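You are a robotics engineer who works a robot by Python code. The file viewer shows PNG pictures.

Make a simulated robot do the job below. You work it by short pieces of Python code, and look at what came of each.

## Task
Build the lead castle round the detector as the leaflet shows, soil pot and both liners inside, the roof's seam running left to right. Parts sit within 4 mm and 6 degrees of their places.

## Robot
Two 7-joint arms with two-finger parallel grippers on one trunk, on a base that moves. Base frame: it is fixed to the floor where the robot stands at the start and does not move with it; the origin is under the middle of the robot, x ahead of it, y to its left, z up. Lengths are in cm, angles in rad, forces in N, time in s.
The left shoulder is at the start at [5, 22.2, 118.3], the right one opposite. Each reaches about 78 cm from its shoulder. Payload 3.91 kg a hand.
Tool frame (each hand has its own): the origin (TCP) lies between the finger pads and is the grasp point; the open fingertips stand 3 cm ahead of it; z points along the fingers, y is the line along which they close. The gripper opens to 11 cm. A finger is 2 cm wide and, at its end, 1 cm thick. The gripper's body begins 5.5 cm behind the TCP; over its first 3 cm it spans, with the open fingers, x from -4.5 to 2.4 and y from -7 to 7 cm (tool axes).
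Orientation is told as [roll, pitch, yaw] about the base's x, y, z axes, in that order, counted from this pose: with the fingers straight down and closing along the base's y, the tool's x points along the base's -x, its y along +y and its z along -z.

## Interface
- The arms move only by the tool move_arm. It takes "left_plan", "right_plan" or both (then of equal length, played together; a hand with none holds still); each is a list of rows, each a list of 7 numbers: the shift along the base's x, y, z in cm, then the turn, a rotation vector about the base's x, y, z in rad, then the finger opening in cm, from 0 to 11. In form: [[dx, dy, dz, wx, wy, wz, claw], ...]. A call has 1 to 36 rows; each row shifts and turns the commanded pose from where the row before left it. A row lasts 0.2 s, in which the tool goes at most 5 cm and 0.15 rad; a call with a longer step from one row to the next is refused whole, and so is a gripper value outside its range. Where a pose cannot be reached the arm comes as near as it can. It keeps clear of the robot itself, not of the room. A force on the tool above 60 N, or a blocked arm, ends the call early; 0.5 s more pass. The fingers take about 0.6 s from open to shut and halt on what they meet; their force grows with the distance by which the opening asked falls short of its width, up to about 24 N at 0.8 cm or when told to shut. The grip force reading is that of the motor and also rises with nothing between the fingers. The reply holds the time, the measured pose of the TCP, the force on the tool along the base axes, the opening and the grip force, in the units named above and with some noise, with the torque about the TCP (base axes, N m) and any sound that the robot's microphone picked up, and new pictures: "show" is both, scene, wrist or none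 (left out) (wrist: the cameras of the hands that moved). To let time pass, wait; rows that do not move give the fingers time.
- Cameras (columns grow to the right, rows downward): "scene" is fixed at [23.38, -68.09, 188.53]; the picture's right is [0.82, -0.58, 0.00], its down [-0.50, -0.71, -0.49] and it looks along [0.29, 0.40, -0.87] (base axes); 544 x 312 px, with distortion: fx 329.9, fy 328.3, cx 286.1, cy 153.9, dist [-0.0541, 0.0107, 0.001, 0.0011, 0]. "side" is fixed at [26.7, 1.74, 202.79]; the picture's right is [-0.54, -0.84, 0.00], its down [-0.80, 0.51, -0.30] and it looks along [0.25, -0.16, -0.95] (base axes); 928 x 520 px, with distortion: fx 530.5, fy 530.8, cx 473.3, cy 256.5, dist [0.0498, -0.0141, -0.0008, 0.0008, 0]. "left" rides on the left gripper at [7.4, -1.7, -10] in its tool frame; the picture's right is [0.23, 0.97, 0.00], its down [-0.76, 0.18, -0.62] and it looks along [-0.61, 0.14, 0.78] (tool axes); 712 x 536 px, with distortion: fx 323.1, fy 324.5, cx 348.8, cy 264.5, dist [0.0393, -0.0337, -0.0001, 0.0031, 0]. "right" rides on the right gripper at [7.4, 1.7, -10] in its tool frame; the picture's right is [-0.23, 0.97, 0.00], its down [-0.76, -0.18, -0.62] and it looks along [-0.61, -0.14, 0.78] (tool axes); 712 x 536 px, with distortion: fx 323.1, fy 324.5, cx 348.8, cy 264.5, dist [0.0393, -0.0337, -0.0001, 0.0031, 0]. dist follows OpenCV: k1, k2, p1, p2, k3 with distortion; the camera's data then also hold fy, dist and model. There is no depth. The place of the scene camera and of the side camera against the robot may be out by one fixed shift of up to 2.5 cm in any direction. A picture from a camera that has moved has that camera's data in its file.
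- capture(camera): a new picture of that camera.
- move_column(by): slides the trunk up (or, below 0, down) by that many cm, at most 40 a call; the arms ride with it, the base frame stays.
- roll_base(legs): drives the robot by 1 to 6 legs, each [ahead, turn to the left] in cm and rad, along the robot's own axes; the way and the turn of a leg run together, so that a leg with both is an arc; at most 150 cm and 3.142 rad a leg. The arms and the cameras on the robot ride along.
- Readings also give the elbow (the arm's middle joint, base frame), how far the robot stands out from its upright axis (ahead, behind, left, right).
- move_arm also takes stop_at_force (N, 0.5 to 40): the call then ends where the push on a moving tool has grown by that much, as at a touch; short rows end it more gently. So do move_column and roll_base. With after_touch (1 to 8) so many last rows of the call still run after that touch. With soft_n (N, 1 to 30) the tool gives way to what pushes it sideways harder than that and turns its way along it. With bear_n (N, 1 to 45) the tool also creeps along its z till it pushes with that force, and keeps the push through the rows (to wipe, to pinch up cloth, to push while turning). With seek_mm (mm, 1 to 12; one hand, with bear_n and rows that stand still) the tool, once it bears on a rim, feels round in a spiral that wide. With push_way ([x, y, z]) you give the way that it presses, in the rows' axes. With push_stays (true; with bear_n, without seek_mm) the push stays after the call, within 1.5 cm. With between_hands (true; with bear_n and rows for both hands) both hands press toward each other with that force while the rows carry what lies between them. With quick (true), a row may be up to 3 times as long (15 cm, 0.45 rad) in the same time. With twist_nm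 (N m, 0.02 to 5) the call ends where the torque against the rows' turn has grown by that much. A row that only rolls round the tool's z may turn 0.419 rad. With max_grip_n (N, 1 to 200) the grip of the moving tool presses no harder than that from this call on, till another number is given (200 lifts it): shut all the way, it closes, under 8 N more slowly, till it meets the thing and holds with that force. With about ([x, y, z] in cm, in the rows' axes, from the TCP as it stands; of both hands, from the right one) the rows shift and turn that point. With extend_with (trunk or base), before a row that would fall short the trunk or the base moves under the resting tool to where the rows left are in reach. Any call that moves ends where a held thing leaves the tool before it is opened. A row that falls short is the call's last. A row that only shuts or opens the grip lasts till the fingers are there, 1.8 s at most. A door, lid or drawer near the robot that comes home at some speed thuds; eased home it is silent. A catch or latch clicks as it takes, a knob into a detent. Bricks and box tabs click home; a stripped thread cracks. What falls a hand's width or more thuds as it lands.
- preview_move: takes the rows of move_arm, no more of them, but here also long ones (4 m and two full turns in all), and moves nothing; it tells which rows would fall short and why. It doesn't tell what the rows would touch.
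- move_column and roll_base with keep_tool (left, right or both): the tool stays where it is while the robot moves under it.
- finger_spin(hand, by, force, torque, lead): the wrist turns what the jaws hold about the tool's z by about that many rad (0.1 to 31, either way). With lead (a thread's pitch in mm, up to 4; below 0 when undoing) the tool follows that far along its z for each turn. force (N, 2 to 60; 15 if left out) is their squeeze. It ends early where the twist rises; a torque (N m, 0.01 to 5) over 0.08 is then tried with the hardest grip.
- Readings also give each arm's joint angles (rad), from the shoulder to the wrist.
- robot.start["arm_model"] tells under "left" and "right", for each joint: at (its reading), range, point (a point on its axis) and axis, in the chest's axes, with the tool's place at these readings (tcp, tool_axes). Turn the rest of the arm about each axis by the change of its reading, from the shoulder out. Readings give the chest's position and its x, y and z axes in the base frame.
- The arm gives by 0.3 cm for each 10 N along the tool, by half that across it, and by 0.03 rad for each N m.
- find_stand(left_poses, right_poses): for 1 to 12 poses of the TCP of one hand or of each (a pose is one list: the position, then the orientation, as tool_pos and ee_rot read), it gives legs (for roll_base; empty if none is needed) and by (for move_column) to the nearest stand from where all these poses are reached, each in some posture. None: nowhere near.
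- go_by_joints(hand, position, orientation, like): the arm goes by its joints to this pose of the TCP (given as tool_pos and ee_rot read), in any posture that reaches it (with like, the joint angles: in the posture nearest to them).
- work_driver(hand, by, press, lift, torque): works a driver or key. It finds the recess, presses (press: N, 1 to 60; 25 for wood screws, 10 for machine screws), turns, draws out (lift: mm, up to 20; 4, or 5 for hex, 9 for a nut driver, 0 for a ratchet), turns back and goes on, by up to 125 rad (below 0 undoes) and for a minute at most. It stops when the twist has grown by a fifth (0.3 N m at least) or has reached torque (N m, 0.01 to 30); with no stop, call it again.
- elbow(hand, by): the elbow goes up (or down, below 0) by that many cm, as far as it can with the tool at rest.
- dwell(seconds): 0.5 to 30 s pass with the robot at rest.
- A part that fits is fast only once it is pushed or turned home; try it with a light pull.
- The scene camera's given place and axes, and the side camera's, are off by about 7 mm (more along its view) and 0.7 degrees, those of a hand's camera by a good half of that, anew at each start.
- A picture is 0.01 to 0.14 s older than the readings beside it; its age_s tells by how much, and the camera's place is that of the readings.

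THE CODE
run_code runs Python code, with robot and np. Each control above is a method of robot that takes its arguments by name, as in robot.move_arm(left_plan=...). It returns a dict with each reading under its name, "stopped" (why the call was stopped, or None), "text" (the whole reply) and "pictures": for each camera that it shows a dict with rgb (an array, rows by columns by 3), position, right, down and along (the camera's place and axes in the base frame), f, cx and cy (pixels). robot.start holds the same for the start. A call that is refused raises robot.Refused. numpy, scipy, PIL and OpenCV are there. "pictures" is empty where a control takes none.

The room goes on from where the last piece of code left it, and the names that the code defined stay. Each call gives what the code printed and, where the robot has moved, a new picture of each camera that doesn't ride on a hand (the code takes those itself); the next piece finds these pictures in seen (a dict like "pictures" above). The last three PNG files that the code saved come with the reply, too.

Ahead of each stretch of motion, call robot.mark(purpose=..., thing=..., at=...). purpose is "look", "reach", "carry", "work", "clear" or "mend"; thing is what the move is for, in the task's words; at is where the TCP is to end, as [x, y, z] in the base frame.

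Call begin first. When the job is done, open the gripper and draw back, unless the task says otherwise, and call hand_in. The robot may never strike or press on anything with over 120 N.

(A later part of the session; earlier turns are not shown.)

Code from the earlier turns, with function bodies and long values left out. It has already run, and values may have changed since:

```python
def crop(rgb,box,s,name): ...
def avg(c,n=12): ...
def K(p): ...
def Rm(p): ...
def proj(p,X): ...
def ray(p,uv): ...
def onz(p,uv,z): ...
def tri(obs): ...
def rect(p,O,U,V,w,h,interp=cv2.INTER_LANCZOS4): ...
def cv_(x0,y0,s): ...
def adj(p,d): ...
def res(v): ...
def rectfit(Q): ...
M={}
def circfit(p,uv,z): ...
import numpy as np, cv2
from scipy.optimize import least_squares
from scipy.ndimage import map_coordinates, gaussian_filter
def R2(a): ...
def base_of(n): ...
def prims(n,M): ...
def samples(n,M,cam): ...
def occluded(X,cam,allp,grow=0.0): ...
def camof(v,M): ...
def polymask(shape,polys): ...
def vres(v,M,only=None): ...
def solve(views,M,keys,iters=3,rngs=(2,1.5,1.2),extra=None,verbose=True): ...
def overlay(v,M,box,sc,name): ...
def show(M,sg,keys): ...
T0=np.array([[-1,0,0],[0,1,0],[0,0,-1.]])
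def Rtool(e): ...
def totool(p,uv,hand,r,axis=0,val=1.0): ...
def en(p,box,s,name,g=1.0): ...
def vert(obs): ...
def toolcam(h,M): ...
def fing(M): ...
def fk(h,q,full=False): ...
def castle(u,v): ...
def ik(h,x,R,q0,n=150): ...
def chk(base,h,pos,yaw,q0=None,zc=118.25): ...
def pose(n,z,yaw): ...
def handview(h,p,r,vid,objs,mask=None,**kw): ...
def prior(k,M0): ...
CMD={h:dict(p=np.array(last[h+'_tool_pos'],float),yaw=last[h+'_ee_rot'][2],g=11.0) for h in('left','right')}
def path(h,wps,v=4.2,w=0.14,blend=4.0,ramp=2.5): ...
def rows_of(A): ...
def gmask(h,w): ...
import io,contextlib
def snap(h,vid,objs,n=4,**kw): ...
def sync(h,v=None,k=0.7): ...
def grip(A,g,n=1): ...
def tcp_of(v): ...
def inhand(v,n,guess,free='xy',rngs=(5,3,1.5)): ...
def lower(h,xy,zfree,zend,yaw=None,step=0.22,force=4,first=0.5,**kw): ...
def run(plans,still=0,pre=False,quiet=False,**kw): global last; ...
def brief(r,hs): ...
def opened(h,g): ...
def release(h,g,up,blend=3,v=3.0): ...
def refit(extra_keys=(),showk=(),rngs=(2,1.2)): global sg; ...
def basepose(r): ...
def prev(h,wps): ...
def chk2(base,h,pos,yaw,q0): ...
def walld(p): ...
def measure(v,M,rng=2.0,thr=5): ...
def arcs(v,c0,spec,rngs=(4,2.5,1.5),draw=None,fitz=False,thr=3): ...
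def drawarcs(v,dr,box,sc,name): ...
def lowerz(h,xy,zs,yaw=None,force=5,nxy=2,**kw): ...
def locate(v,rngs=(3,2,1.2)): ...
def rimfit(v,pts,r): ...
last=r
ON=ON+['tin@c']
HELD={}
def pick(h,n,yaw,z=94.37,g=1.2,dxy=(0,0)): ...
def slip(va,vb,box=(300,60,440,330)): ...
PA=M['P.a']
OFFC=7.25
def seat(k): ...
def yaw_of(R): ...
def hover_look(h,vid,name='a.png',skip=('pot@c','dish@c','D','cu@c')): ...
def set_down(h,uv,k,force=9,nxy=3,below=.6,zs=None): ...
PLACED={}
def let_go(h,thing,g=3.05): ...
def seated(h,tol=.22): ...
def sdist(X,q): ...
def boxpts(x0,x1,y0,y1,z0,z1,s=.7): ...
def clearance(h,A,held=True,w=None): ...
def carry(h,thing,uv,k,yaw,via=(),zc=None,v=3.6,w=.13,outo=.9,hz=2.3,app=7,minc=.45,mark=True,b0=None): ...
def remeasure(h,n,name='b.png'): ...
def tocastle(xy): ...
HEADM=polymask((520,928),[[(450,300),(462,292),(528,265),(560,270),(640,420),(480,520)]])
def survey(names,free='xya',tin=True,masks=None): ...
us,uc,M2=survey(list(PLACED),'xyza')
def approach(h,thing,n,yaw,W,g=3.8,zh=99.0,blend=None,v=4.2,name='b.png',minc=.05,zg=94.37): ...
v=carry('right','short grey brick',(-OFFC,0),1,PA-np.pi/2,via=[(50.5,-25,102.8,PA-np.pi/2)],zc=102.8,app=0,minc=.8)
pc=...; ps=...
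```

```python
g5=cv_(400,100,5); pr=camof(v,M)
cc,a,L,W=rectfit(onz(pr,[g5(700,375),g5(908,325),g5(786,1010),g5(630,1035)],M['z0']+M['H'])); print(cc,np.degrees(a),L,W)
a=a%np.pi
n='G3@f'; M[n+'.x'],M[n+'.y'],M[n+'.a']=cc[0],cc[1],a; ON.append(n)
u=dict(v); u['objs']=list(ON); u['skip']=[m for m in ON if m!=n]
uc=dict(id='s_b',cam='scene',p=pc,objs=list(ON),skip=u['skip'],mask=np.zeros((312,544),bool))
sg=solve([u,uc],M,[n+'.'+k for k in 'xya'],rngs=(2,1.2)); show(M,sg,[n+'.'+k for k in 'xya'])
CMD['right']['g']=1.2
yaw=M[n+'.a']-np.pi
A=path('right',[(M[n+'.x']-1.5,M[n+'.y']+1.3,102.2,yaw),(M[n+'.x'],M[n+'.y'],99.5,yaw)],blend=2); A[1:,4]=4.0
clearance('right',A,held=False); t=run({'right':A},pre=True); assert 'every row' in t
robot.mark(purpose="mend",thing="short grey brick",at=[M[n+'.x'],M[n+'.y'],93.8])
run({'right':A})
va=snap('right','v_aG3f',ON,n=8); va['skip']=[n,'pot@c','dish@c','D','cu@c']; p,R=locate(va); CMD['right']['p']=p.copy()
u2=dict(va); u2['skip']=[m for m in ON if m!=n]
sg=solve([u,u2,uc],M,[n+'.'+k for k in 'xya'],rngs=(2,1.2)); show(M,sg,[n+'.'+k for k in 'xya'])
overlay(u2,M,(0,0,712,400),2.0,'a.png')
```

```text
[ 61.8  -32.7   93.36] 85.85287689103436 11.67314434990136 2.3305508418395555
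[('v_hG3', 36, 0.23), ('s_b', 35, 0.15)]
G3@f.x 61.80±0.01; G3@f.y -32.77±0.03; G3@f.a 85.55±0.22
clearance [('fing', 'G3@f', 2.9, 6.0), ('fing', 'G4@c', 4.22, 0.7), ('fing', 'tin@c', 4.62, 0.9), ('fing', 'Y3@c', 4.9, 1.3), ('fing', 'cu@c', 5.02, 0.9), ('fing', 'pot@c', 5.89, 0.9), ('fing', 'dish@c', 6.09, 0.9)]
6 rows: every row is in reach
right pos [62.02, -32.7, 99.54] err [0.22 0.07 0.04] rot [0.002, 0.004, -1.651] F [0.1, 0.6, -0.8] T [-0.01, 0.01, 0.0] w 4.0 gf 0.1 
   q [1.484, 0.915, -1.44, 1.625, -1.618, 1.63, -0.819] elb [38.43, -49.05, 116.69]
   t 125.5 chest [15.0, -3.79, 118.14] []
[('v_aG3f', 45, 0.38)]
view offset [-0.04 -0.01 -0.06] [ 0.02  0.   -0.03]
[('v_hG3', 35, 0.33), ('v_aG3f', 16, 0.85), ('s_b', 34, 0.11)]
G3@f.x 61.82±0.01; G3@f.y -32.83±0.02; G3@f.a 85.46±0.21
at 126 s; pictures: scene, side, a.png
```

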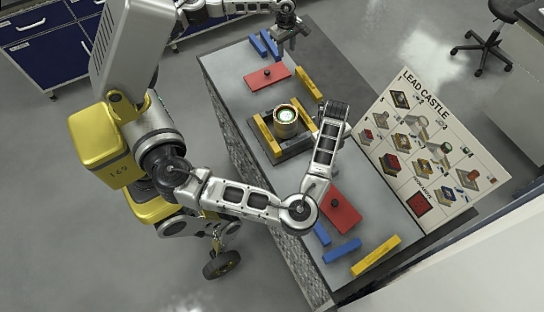

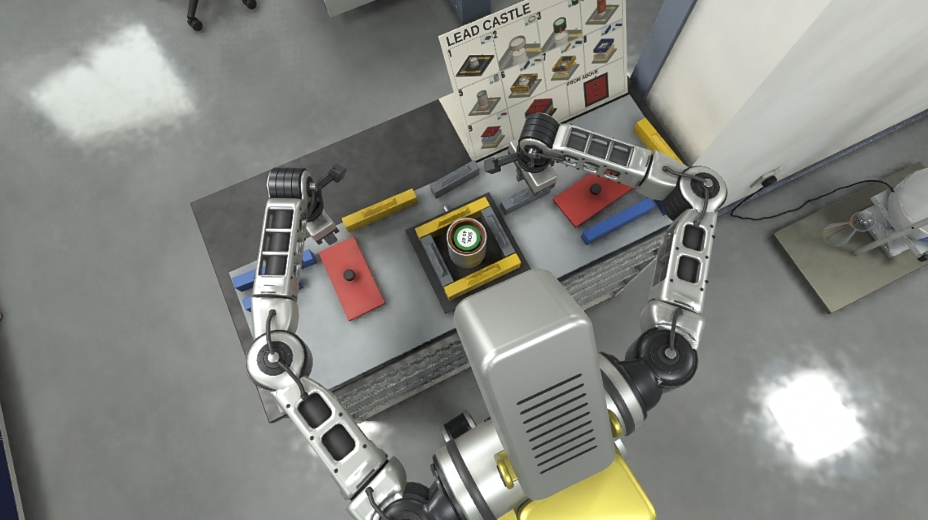

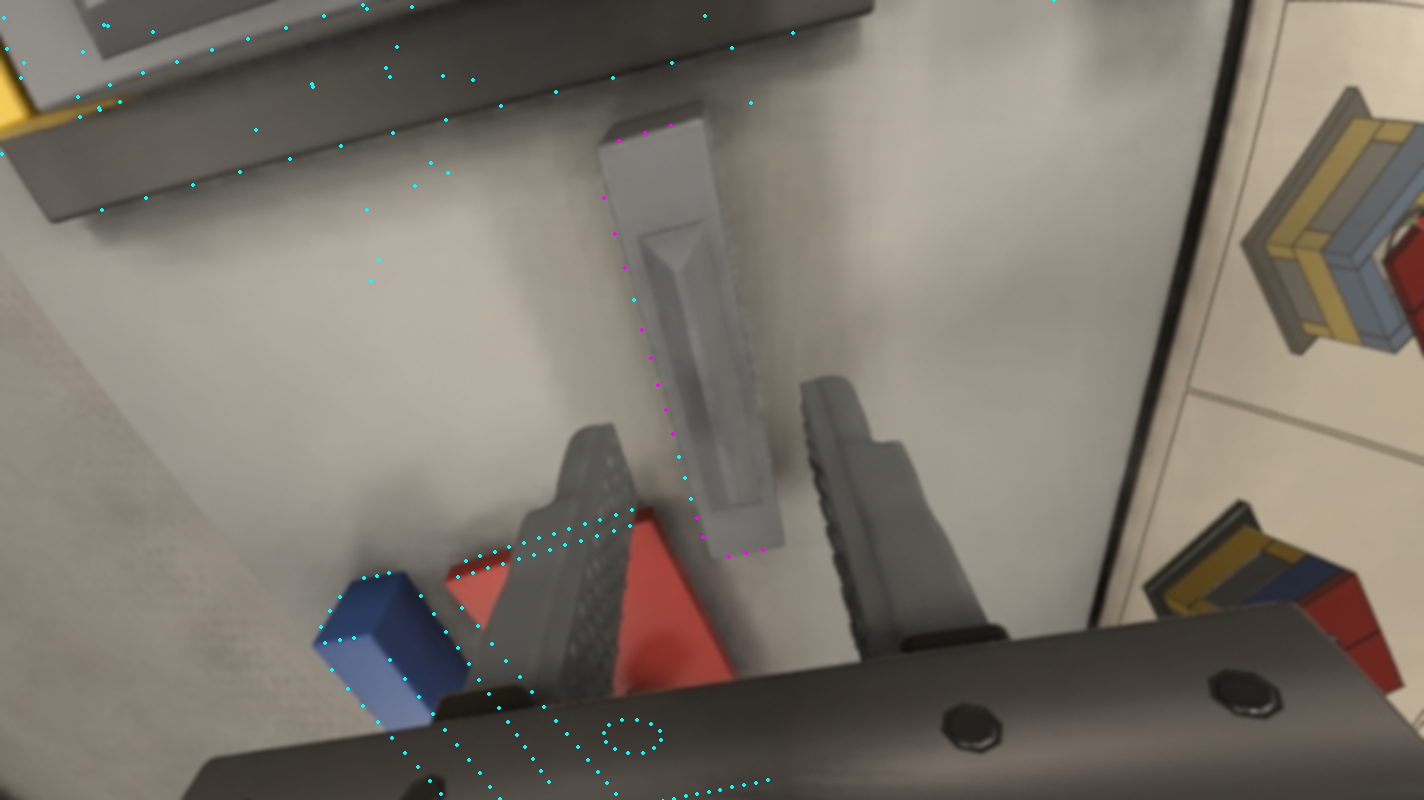

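```python
def rows_of(A):
    dd=np.diff(A,axis=0); return [[*map(float,dd[i,:3]),0.,0.,float(dd[i,3]),round(float(np.clip(A[i+1,4],0,11)),2)] for i in range(len(dd))]
def pick(h,n,yaw,z=93.8,g=0.0,dxy=(0,0)):
    x,y=M[n+'.x']+dxy[0],M[n+'.y']+dxy[1]; c=CMD[h]['p']
    A=grip(path(h,[(x,y,max(z+3,min(c[2]-1.5,z+4)),yaw),(x,y,z,yaw)],v=2.8,blend=1),g)
    assert clearance(h,A[:-1],held=False)>.15
    run({h:A},still=2)
    vg=snap(h,'v_g'+base_of(n)+str(len(M)),ON,n=4); vg['skip']=[n,'pot@c','dish@c','D','cu@c']
    p,R=locate(vg,rngs=(2,1.2)); CMD[h]['p']=(p+CMD[h]['p']*.3)/1.3
    off=(np.array([M[n+'.x'],M[n+'.y'],M['z0']])-p)@R; print('offset in tool',off); off[1]*=.3; HELD[h]=dict(n=base_of(n),off=off,vg=vg)
    ON.remove(n); assert 2.25<last[h+'_grip_width']<2.6; return vg
def carry(h,thing,uv,k,yaw,via=(),zc=None,v=2.8,w=.12,outo=.9,hz=2.3,app=0,minc=.8,mark=True,b0=None,purpose="carry"):
    H=HELD[h]; u=np.array(uv,float); un=u/np.linalg.norm(u); zs_=seat(k)+H['off'][2]
    zc=zc or zs_+hz+1.0; hv=castle(*(u+un*outo)); ap=castle(*(u+un*(outo+app)))
    W=list(via)+([(ap[0],ap[1],zc,yaw)] if app else [])+[(hv[0],hv[1],zc,yaw),(hv[0],hv[1],zs_+hz,yaw)]
    A=path(h,W,blend=[b0 or 1.8]+[3]*(len(W)-3)+[.8],v=v,w=w,ramp=3.5)
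    c=clearance(h,A[2:]); t=run({h:A},pre=True); assert 'every row' in t and c>minc
    if mark: robot.mark(purpose=purpose,thing=thing,at=[*castle(*uv),zs_])
    r=run({h:A}); assert not r['stopped'], r['stopped']
    v_=hover_look(h,'v_h'+H['n']+str(len(M))); slip(H['vg'],v_,(280,20,420,330)); return v_
vg=pick('right','G3@f',M['G3@f.a']-np.pi)
v=carry('right','short grey brick',(-OFFC,0),1,PA-np.pi/2,via=[(None,None,98.5),(53,-30,101.3,PA-np.pi/2),(49.9,-23,101.8)])
```

```text
clearance [('fing', 'G3@f', 0.81, 2.3), ('fing', 'R2', 4.32, 3.4), ('body', 'tin@c', 5.03, 4.0), ('body', 'G3@f', 5.22, 4.0), ('body', 'cu@c', 5.42, 4.0), ('fing', 'P', 5.7, 3.6), ('body', 'G4@c', 6.5, 4.0)]
right pos [61.88, -32.73, 93.73] err [ 0.06  0.1  -0.07] rot [0.002, 0.002, -1.651] F [0.1, -0.1, 0.5] T [-0.01, 0.09, 0.06] w 2.41 gf 24.1 
   q [1.41, 0.911, -1.517, 1.611, -1.67, 1.497, -0.824] elb [38.24, -49.47, 115.07]
   t 127.6 chest [14.94, -3.77, 118.04] []
[('v_gG3442', 27, 0.15)]
view offset [-0.01 -0.06 -0.02] [-0.01 -0.01 -0.01]
offset in tool [-0.07 -0.    3.78]
clearance [('part', 'P', 1.16, 0.0), ('fing', 'tin@c', 1.37, 12.0), ('part', 'Y3@c', 1.58, 12.0), ('fing', 'cu@c', 1.93, 12.0), ('part', 'R2', 1.96, 0.0), ('part', 'G4@c', 2.24, 4.7), ('part', 'tin@c', 2.25, 7.8)]
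14 rows: every row is in reach
right pos [50.15, -14.37, 100.77] err [ 0.01 -0.23  0.04] rot [0.002, 0.003, -1.682] F [0.1, -0.1, -11.1] T [0.02, 0.03, -0.02] w 2.41 gf 24.3 
   q [1.538, 0.614, -1.47, 2.082, -1.557, 1.651, -0.026] elb [44.47, -42.55, 117.43]
   t 130.9 chest [14.97, -3.87, 117.96] []
[('v_hG3448', 51, 0.51)]
view offset [ 0.03  0.01 -0.02] [0.02 0.01 0.01]
tcp [ 50.15 -14.34 100.78] part in castle frame [-8.11 -0.24  5.72] yaw rel 0.11 tilt [0.   0.01]
at 131 s; pictures: scene, side, a.png, b.png
```

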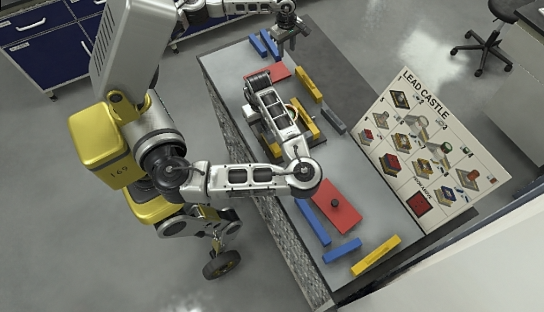

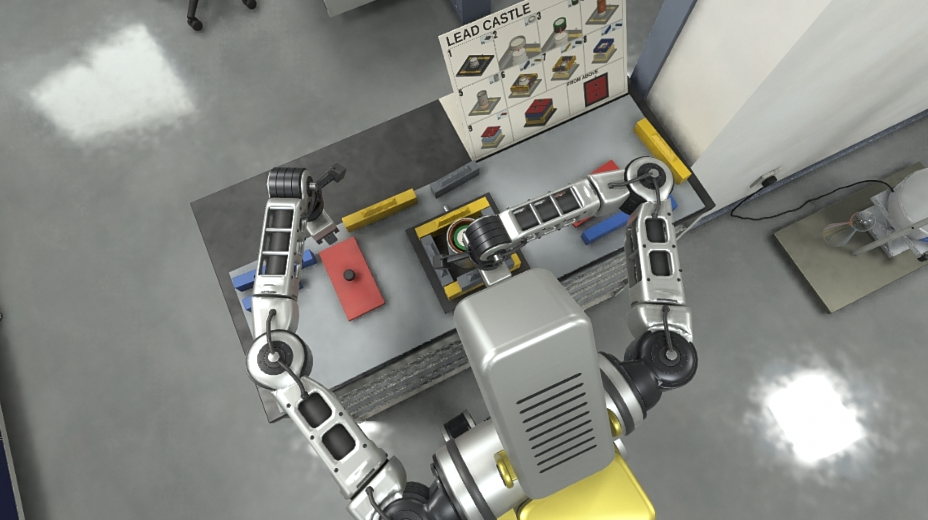

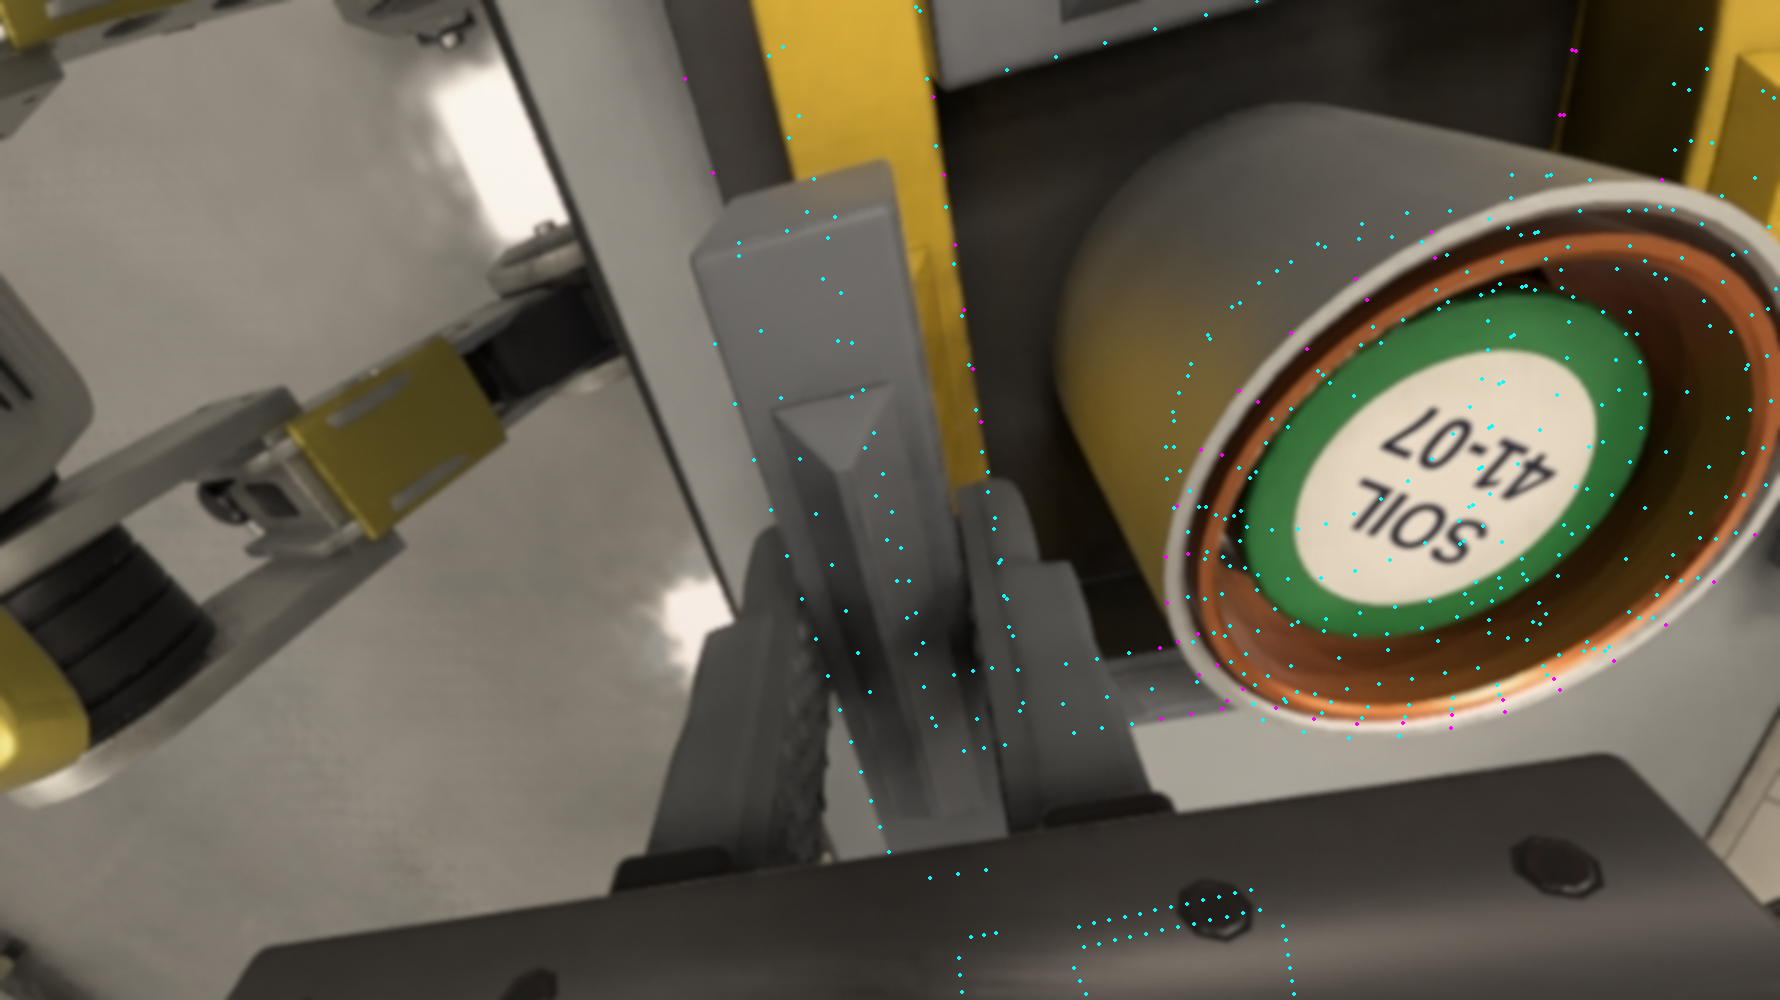

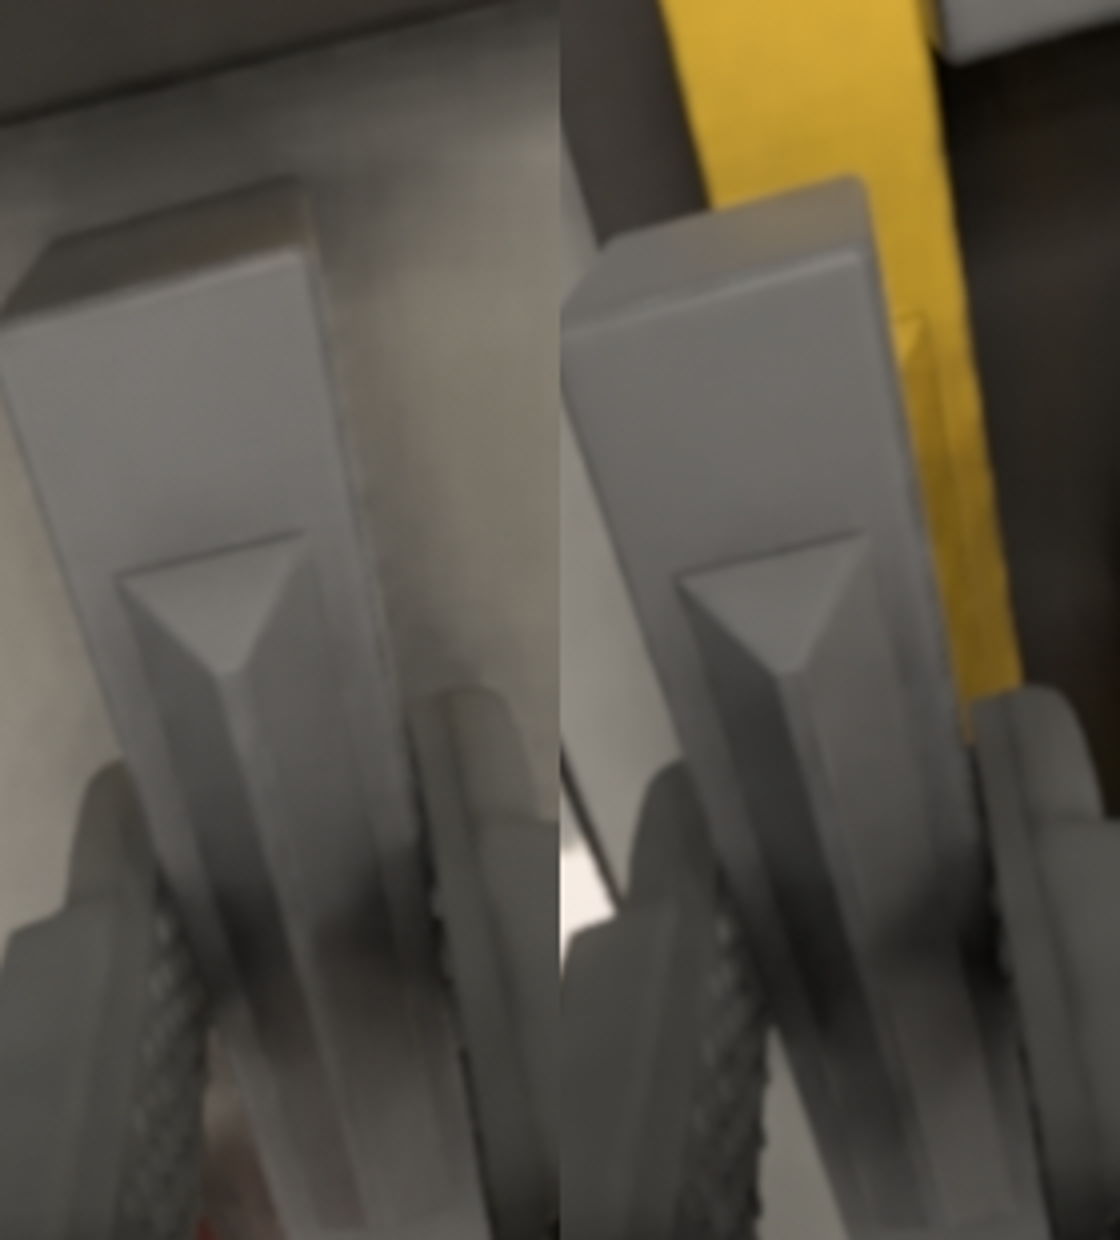

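```python
SK=['pot@c','dish@c','D','cu@c','tin@c']
def hover_look(h,vid,name='a.png'):
    H=HELD[h]; n=H['n']+'@h'; v=snap(h,vid,ON+[n],n=4 if h=='left' else 8); p,R=tcp_of(v); cr=np.pi/2*H.get('cross',0)
    for k,x in zip('xyza',[*(p+R@H['off']),yaw_of(R)+cr]): M[n+'.'+k]=x
    v['skip']=[n]+SK; p,R=locate(v)
    for k,x in zip('xyza',[*(p+R@H['off']),yaw_of(R)+cr]): M[n+'.'+k]=x
    y=yaw_of(R); y+=2*np.pi*np.round((CMD[h]['yaw']-y)/(2*np.pi)); CMD[h]['p']=p.copy(); CMD[h]['yaw']=y
    c=R2(-M['P.a'])@(p+R@H['off']-[M['P.x'],M['P.y'],M['P.z']])
    print('tcp',p,'part in castle frame',c,'yaw rel',round(np.degrees((y-M['P.a']+np.pi/4)%(np.pi/2)-np.pi/4),2),'tilt',R[:2,2].round(4))
    overlay(v,M,(0,0,712,400),2.0,name); H['v']=v; H['R']=R; return v
def set_down(h,uv,k,force=9,nxy=3,below=.6,zs=None):
    H=HELD[h]; c=CMD[h]; yaw=M['P.a']+np.pi/2*np.round((c['yaw']-M['P.a'])/(np.pi/2))
    Rt=R2(yaw)@T0; t=castle(*uv)-(Rt@H['off'])[:2]; zs_=seat(k)+H['off'][2]
    r=lowerz(h,t,zs or [(zs_+.75,.5),(zs_-below,.23)],yaw=yaw,force=force,nxy=nxy)
    v=hover_look(h,'v_s'+H['n']+str(len(M))); print('height over seat',round(M[H['n']+'@h.z']-seat(k),2)); H.update(uv=uv,k=k,vs=v); return v
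def let_go(h,thing,g=2.95):
    H=HELD[h]; u=np.array(H['uv'],float); out=R2(M['P.a'])[:2,:2]@(u/np.linalg.norm(u)); c=CMD[h]; n=H['n']+'@c'
    x,y=castle(*H['uv'])
    for kk,val in zip('xyza',[x,y,seat(H['k']),M['P.a']+(np.pi/2 if abs(u[0])>abs(u[1]) else 0)]): M[n+'.'+kk]=val
    ON.append(n); PLACED[n]=(H['uv'],H['k'])
    robot.mark(purpose="clear",thing=thing,at=[*(c['p'][:2]+out*.05),c['p'][2]+4])
    A=opened(h,g); A[1,:2]+=out*.05; A=np.vstack([A,A[-1:]]); run({h:A},quiet=True); print('opened to',last[h+'_grip_width'],'F',last[h+'_ft_force'])
    return out
v=set_down('right',(-OFFC,0),1); seated('right',.25)
let_go('right','short grey brick')
va=approach('right','short grey brick','G2',M['G2.a']-np.pi,[(None,None,105.3),(M['G2.x']-1,M['G2.y']+.3,105,M['G2.a']-np.pi)],g=3.9,zh=99.3,blend=[1.8,3],zg=93.8)
```

```text
right pos [50.9, -14.12, 98.62] err [-0.14  0.05  0.  ] rot [0.002, 0.003, -1.682] F [-0.2, -0.3, -8.7] T [0.01, 0.04, 0.0] w 2.41 gf 24.1 
   q [1.497, 0.604, -1.501, 2.049, -1.613, 1.62, -0.052] elb [44.32, -42.27, 116.13]
   t 133.2 chest [14.95, -3.86, 117.95] []
   stopped: stopped in row 9 (right hand): the force on t of 10
[('v_sG3454', 32, 0.45)]
view offset [-0.03  0.03  0.05] [ 0.01  0.01 -0.  ]
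tcp [ 50.98 -14.13  98.69] part in castle frame [-7.31  0.05  3.63] yaw rel 0.17 tilt [0. 0.]
height over seat 0.26
Traceback (most recent call last):
  File "code62", line 25, in <module>
    v=set_down('right',(-OFFC,0),1); seated('right',.25)
                                     ~~~~~~^^^^^^^^^^^^^
  File "code50", line 4, in seated
    assert abs(c[2])<tol and np.linalg.norm(c[:2]-H['uv'])<tol, c
           ^^^^^^^^^^^^^^^^^^^^^^^^^^^^^^^^^^^^^^^^^^^^^^^^^^^
AssertionError: [-7.31  0.05  0.26]
at 133 s; pictures: scene, side, a.png
```

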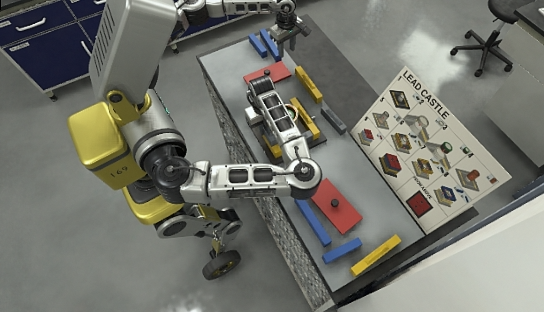

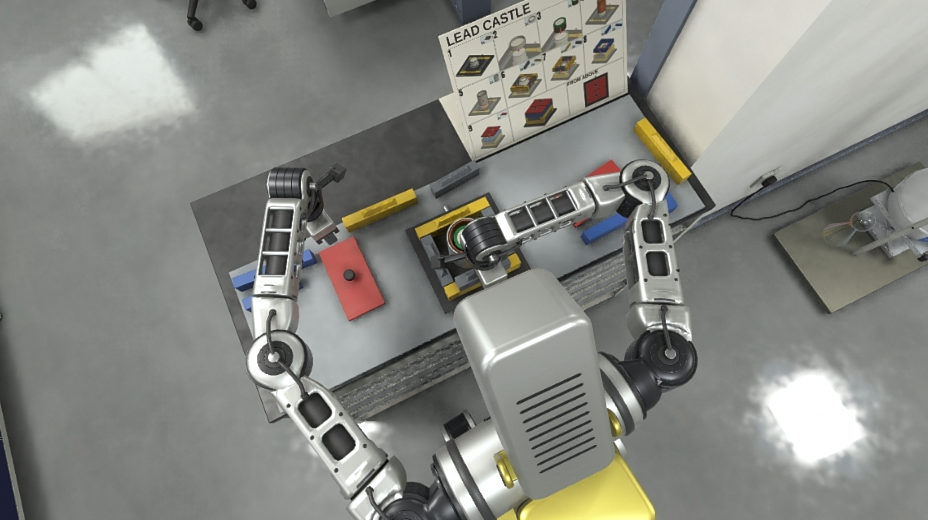

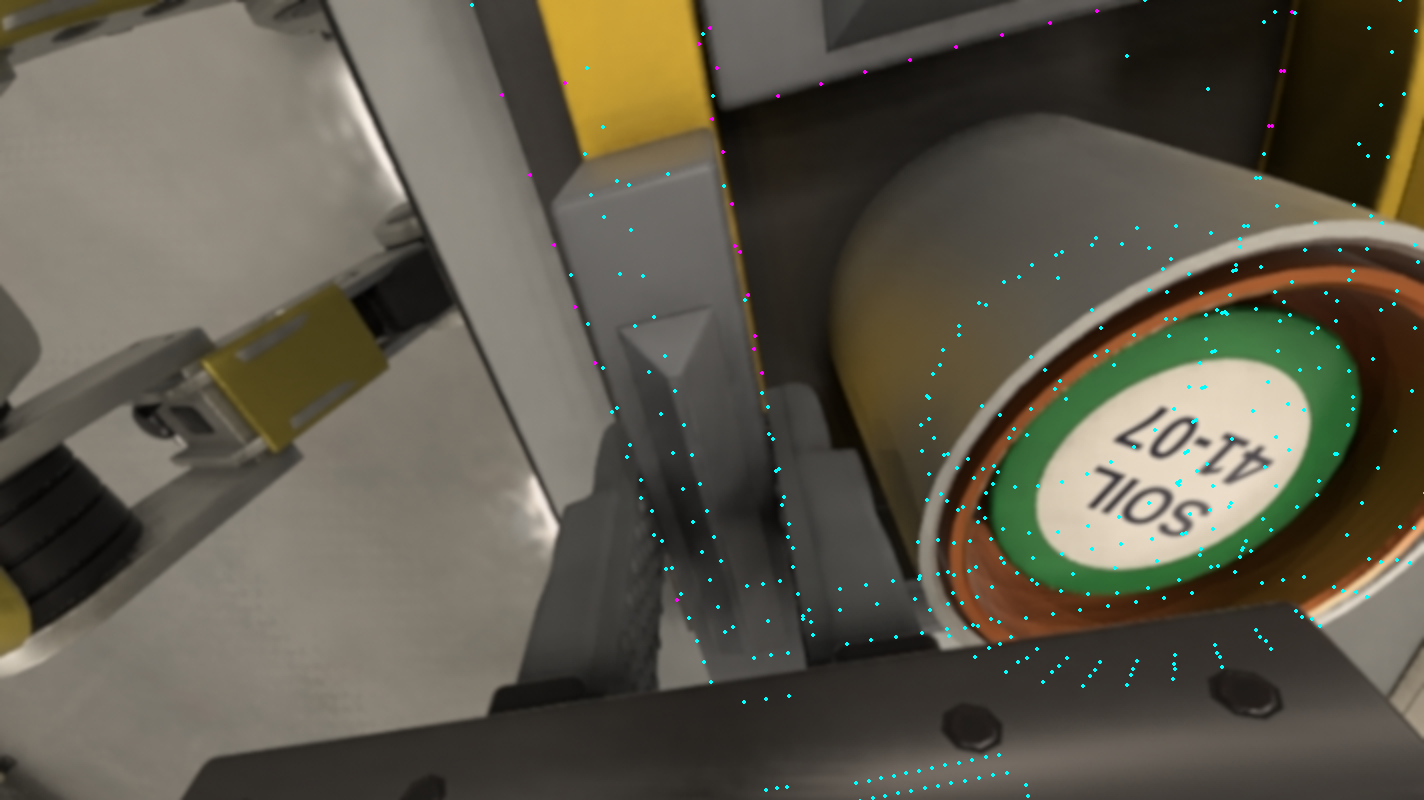

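```python
run({'right':path('right',[(None,None,CMD['right']['p'][2]-.3)])},still=1)
print('height over seat',last['right_tool_pos'][2]-HELD['right']['off'][2]-seat(1))
assert last['right_ft_force'][2]>-7.5
let_go('right','short grey brick')
va=approach('right','short grey brick','G2',M['G2.a']-np.pi,[(None,None,105.3),(M['G2.x']-1,M['G2.y']+.3,105,M['G2.a']-np.pi)],g=3.9,zh=99.3,blend=[1.8,3],zg=93.8)
```

```text
right pos [50.92, -14.12, 98.62] err [-0.06  0.01  0.23] rot [0.0, 0.003, -1.682] F [-3.7, -1.6, -1.2] T [-0.04, 0.07, -0.05] w 2.41 gf 24.2 
   q [1.496, 0.604, -1.501, 2.044, -1.613, 1.62, -0.056] elb [44.16, -42.48, 115.93]
   t 133.6 chest [14.86, -3.82, 118.06] []
height over seat 0.19059313684003598
opened to 2.94 F [0.2, 0.7, 0.0]
clearance [('fing', 'G3@c', 0.16, 0.0), ('fing', 'tin@c', 0.29, 2.3), ('fing', 'Y3@c', 0.76, 0.0), ('fing', 'cu@c', 0.79, 2.6), ('fing', 'pot@c', 1.73, 0.0), ('fing', 'dish@c', 1.79, 0.0), ('fing', 'D', 2.23, 0.0)]
11 rows: every row is in reach
right pos [74.08, -21.65, 99.25] err [-0.04  0.07 -0.05] rot [-0.002, 0.004, -1.587] F [0.8, 0.5, -0.5] T [0.0, 0.01, -0.01] w 3.91 gf 0.0 
   q [1.538, 0.297, -1.477, 0.836, -1.646, 1.611, -1.051] elb [48.01, -34.2, 117.38]
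   t 137.4 chest [14.91, -3.8, 118.04] []
G2.x 74.13±0.01; G2.y -21.72±0.01; G2.a 88.93±0.15; v_aG2.tx 0.02±0.03; v_aG2.ty -0.02±0.03; v_aG2.tz -0.05±0.04; v_aG2.rx -0.00±0.07; v_aG2.ry -0.02±0.07; v_aG2.rz 0.01±0.07
moved by [ 0.01  0.   -0.  ]
at 137 s; pictures: scene, side, b.png
```

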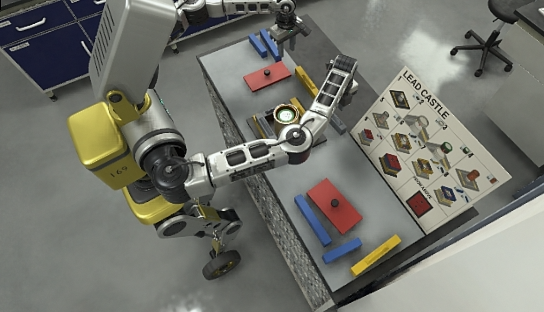

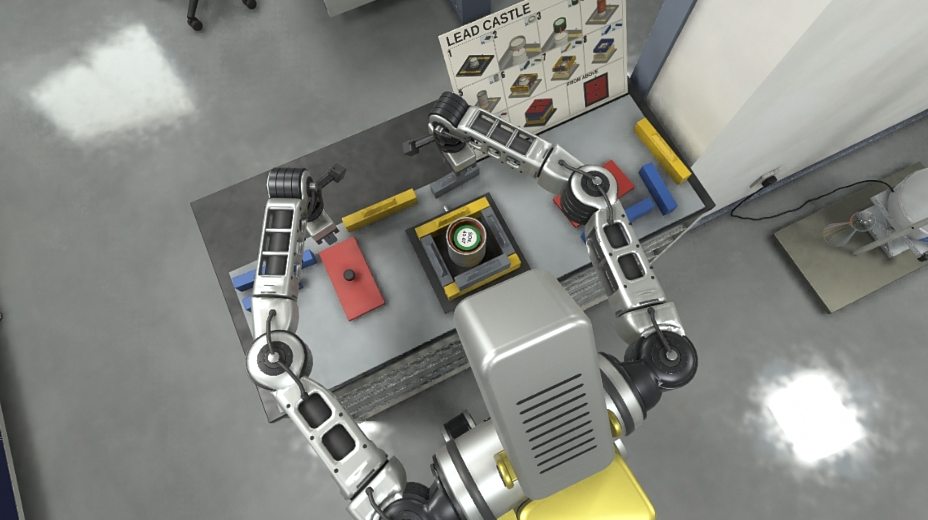

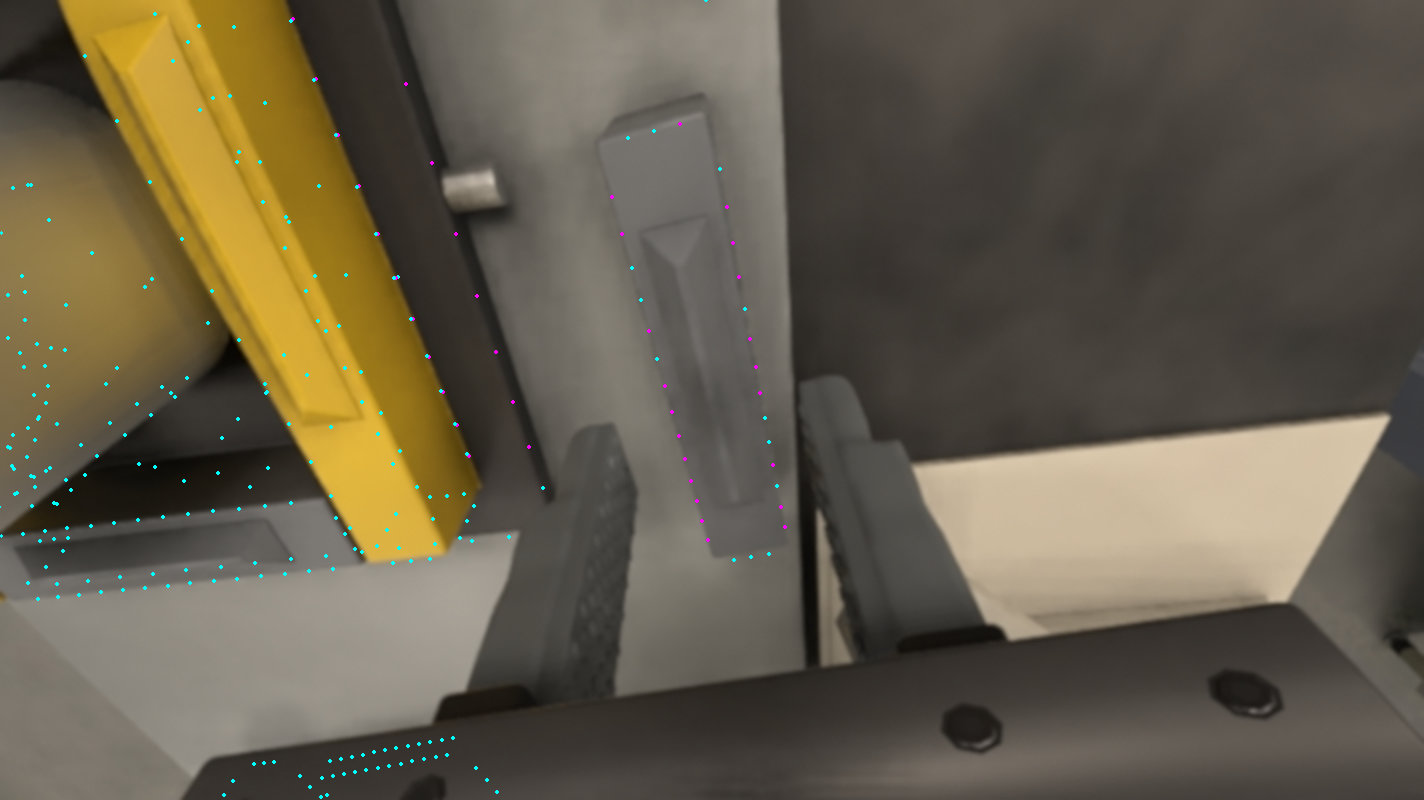

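```python
vg=pick('right','G2',M['G2.a']-np.pi)
v=carry('right','short grey brick',(OFFC,0),1,PA-np.pi/2,via=[(None,None,99.0),(70.5,-19.2,101.8)])
```

```text
clearance [('fing', 'G2', 0.76, 2.1), ('fing', 'P', 3.03, 3.6), ('body', 'leaflet', 3.05, 4.0), ('fing', 'Y2@c', 4.55, 3.2), ('body', 'Y2@c', 4.75, 4.0), ('body', 'G2', 5.22, 4.0), ('fing', 'leaflet', 5.45, 4.0)]
right pos [74.05, -21.88, 93.77] err [-0.08 -0.16 -0.03] rot [0.0, 0.002, -1.588] F [1.3, 0.1, -0.1] T [0.0, -0.01, 0.23] w 2.42 gf 23.7 
   q [1.447, 0.295, -1.501, 0.822, -1.677, 1.513, -1.058] elb [47.7, -33.54, 114.4]
   t 139.5 chest [14.94, -3.79, 118.03] []
[('v_gG2470', 36, 0.38)]
view offset [ 0.06 -0.02  0.01] [-0.02 -0.01  0.  ]
offset in tool [0.17 0.   3.82]
clearance [('fing', 'tin@c', 1.43, 7.0), ('part', 'Y2@c', 1.58, 7.0), ('fing', 'cu@c', 1.93, 7.0), ('part', 'leaflet', 2.23, 0.0), ('fing', 'Y2@c', 2.4, 7.0), ('part', 'G1@c', 2.53, 7.0), ('part', 'G4@c', 2.55, 7.0)]
9 rows: every row is in reach
right pos [66.18, -15.86, 100.78] err [-0.16  0.09  0.01] rot [-0.004, 0.003, -1.687] F [-0.3, 0.1, -11.0] T [-0.05, 0.04, -0.01] w 2.41 gf 24.3 
   q [1.539, 0.415, -1.457, 1.358, -1.618, 1.66, -0.546] elb [47.2, -37.25, 117.55]
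   t 142.3 chest [15.02, -3.71, 117.98] []
[('v_hG2476', 59, 0.59)]
view offset [ 0.04 -0.07 -0.04] [-0.02 -0.02 -0.04]
tcp [ 66.23 -15.87 100.75] part in castle frame [8.02 0.26 5.65] yaw rel -0.26 tilt [-0.    0.01]
at 142 s; pictures: scene, side, a.png, b.png
```

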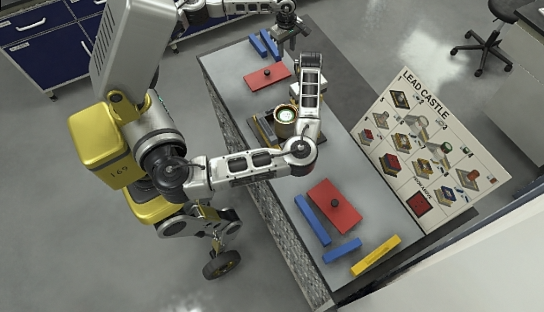

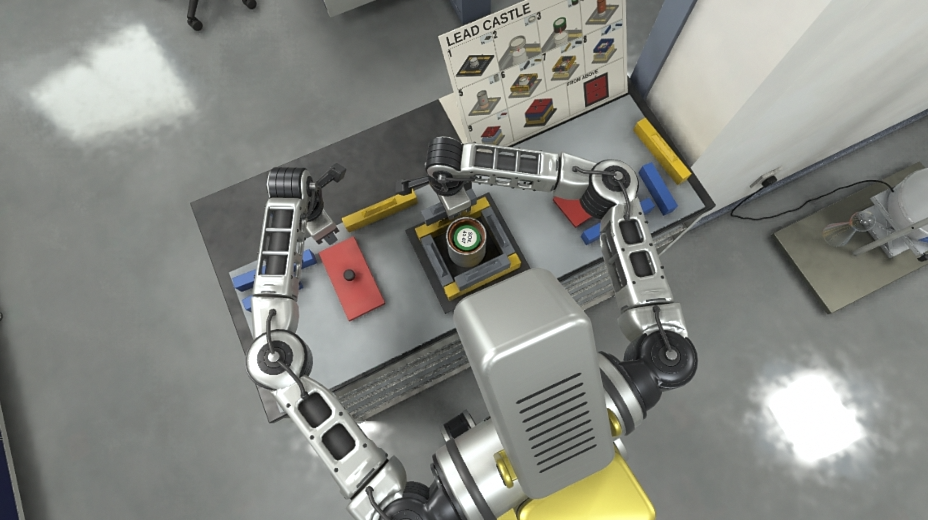

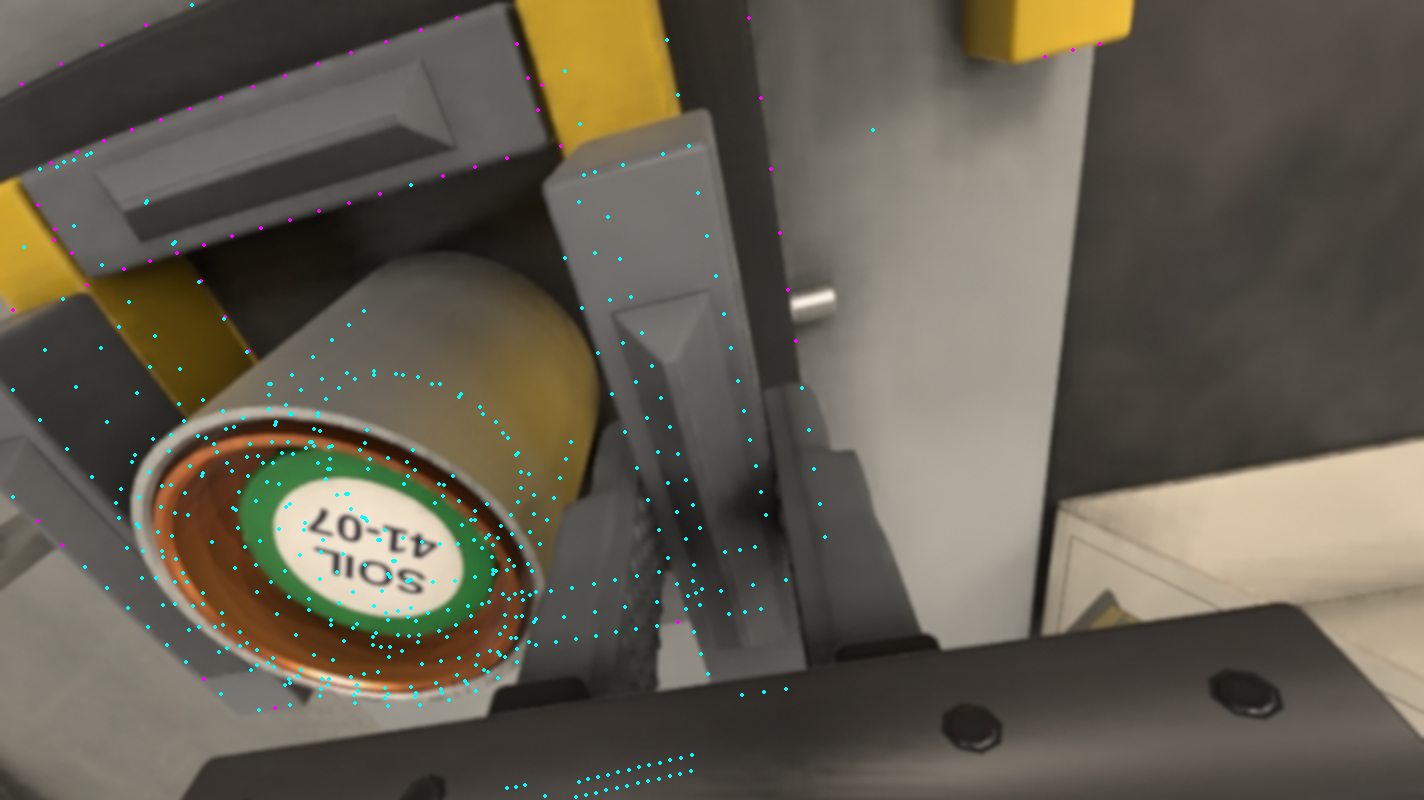

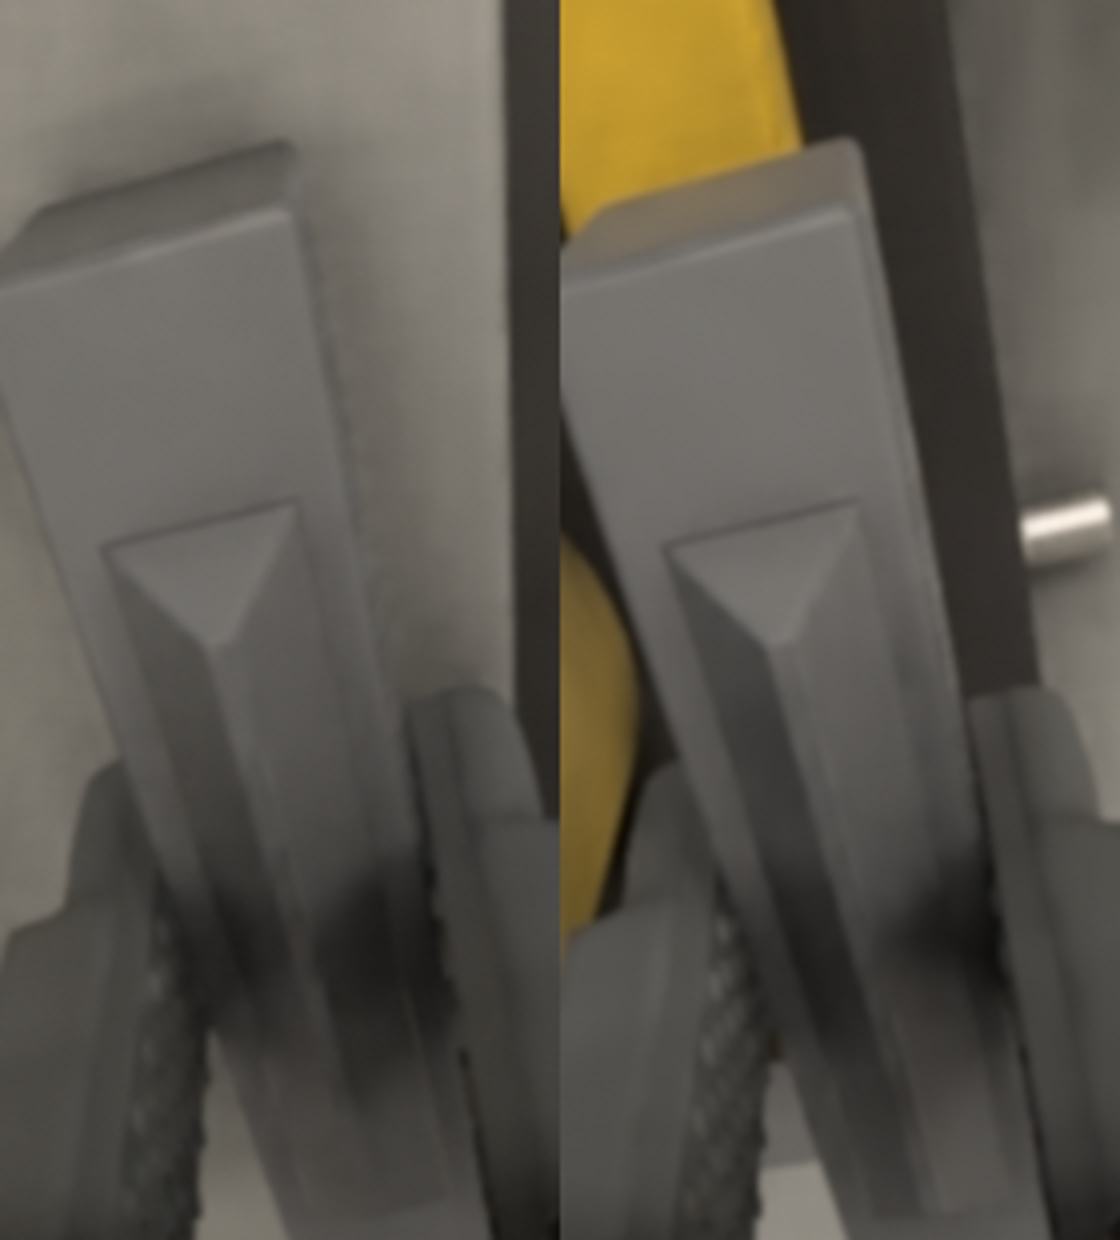

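```python
def seated(h,tol=.2):
    H=HELD[h]; n=H['n']+'@h'; c=R2(-M['P.a'])@np.array([M[n+'.x']-M['P.x'],M[n+'.y']-M['P.y'],M[n+'.z']-seat(H['k'])])
    assert -.2<c[2]<.35 and np.linalg.norm(c[:2]-H['uv'])<tol and last['stopped'], c
v=set_down('right',(OFFC,0),1); seated('right')
let_go('right','short grey brick')
yaw=M['Y4.a']-np.pi
A=path('right',[(None,None,104.5),(64,-30,104.3,PA-np.pi/2-.4),(M['Y4.x']+.5,M['Y4.y']+6,102.3,yaw),(M['Y4.x'],M['Y4.y']+.9,100.3,yaw)],blend=[1.6,5,2],ramp=3); A[7:,4]=3.7
c=clearance('right',A,held=False); t=run({'right':A},pre=True); assert 'every row' in t and c>.05
robot.mark(purpose="reach",thing="long yellow brick",at=[M['Y4.x'],M['Y4.y'],93.8])
run({'right':A}); va=remeasure('right','Y4')
with contextlib.redirect_stdout(io.StringIO()): pc=avg('scene',3)
en(pc,(330,170,500,300),7,'c.png')
```

```text
right pos [65.53, -15.96, 98.71] err [0.1  0.06 0.  ] rot [0.0, 0.004, -1.686] F [-0.8, -0.2, -7.5] T [-0.03, -0.03, -0.03] w 2.41 gf 23.6 
   q [1.499, 0.438, -1.475, 1.405, -1.644, 1.623, -0.527] elb [46.8, -37.83, 116.32]
   t 145.1 chest [14.98, -3.71, 117.97] []
   stopped: stopped in row 10 (right hand): the force on  of 10
[('v_sG2486', 35, 0.29)]
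view offset [-0.03 -0.02 -0.04] [-0.01  0.03 -0.04]
tcp [ 65.49 -16.03  98.68] part in castle frame [7.32 0.02 3.58] yaw rel -0.22 tilt [0. 0.]
height over seat 0.22
opened to 2.93 F [-0.6, -0.6, -0.2]
clearance [('fing', 'G2@c', 0.17, 0.0), ('fing', 'tin@c', 0.34, 0.0), ('fing', 'cu@c', 0.85, 0.0), ('fing', 'Y2@c', 1.03, 0.0), ('fing', 'pot@c', 1.6, 0.0), ('fing', 'dish@c', 1.63, 0.0), ('fing', 'D', 2.22, 0.0)]
16 rows: every row is in reach
right pos [54.08, -64.74, 99.95] err [-0.25 -0.17 -0.35] rot [-0.002, 0.003, 3.132] F [0.5, -0.6, 0.4] T [0.03, 0.01, 0.02] w 3.73 gf 0.0 
   q [1.429, 1.342, -1.342, 1.101, -1.637, 1.635, -0.269] elb [27.01, -54.95, 117.06]
   t 149.8 chest [15.01, -3.82, 117.94] []
Y4.x 54.33±0.01; Y4.y -65.47±0.01; Y4.a -0.99±0.11; v_aY4.tx -0.03±0.03; v_aY4.ty -0.05±0.02; v_aY4.tz 0.05±0.03; v_aY4.rx 0.06±0.06; v_aY4.ry 0.04±0.06; v_aY4.rz 0.01±0.05
moved by [ 0.  0. -0.]
at 150 s; pictures: scene, side, a.png, b.png, c.png
```

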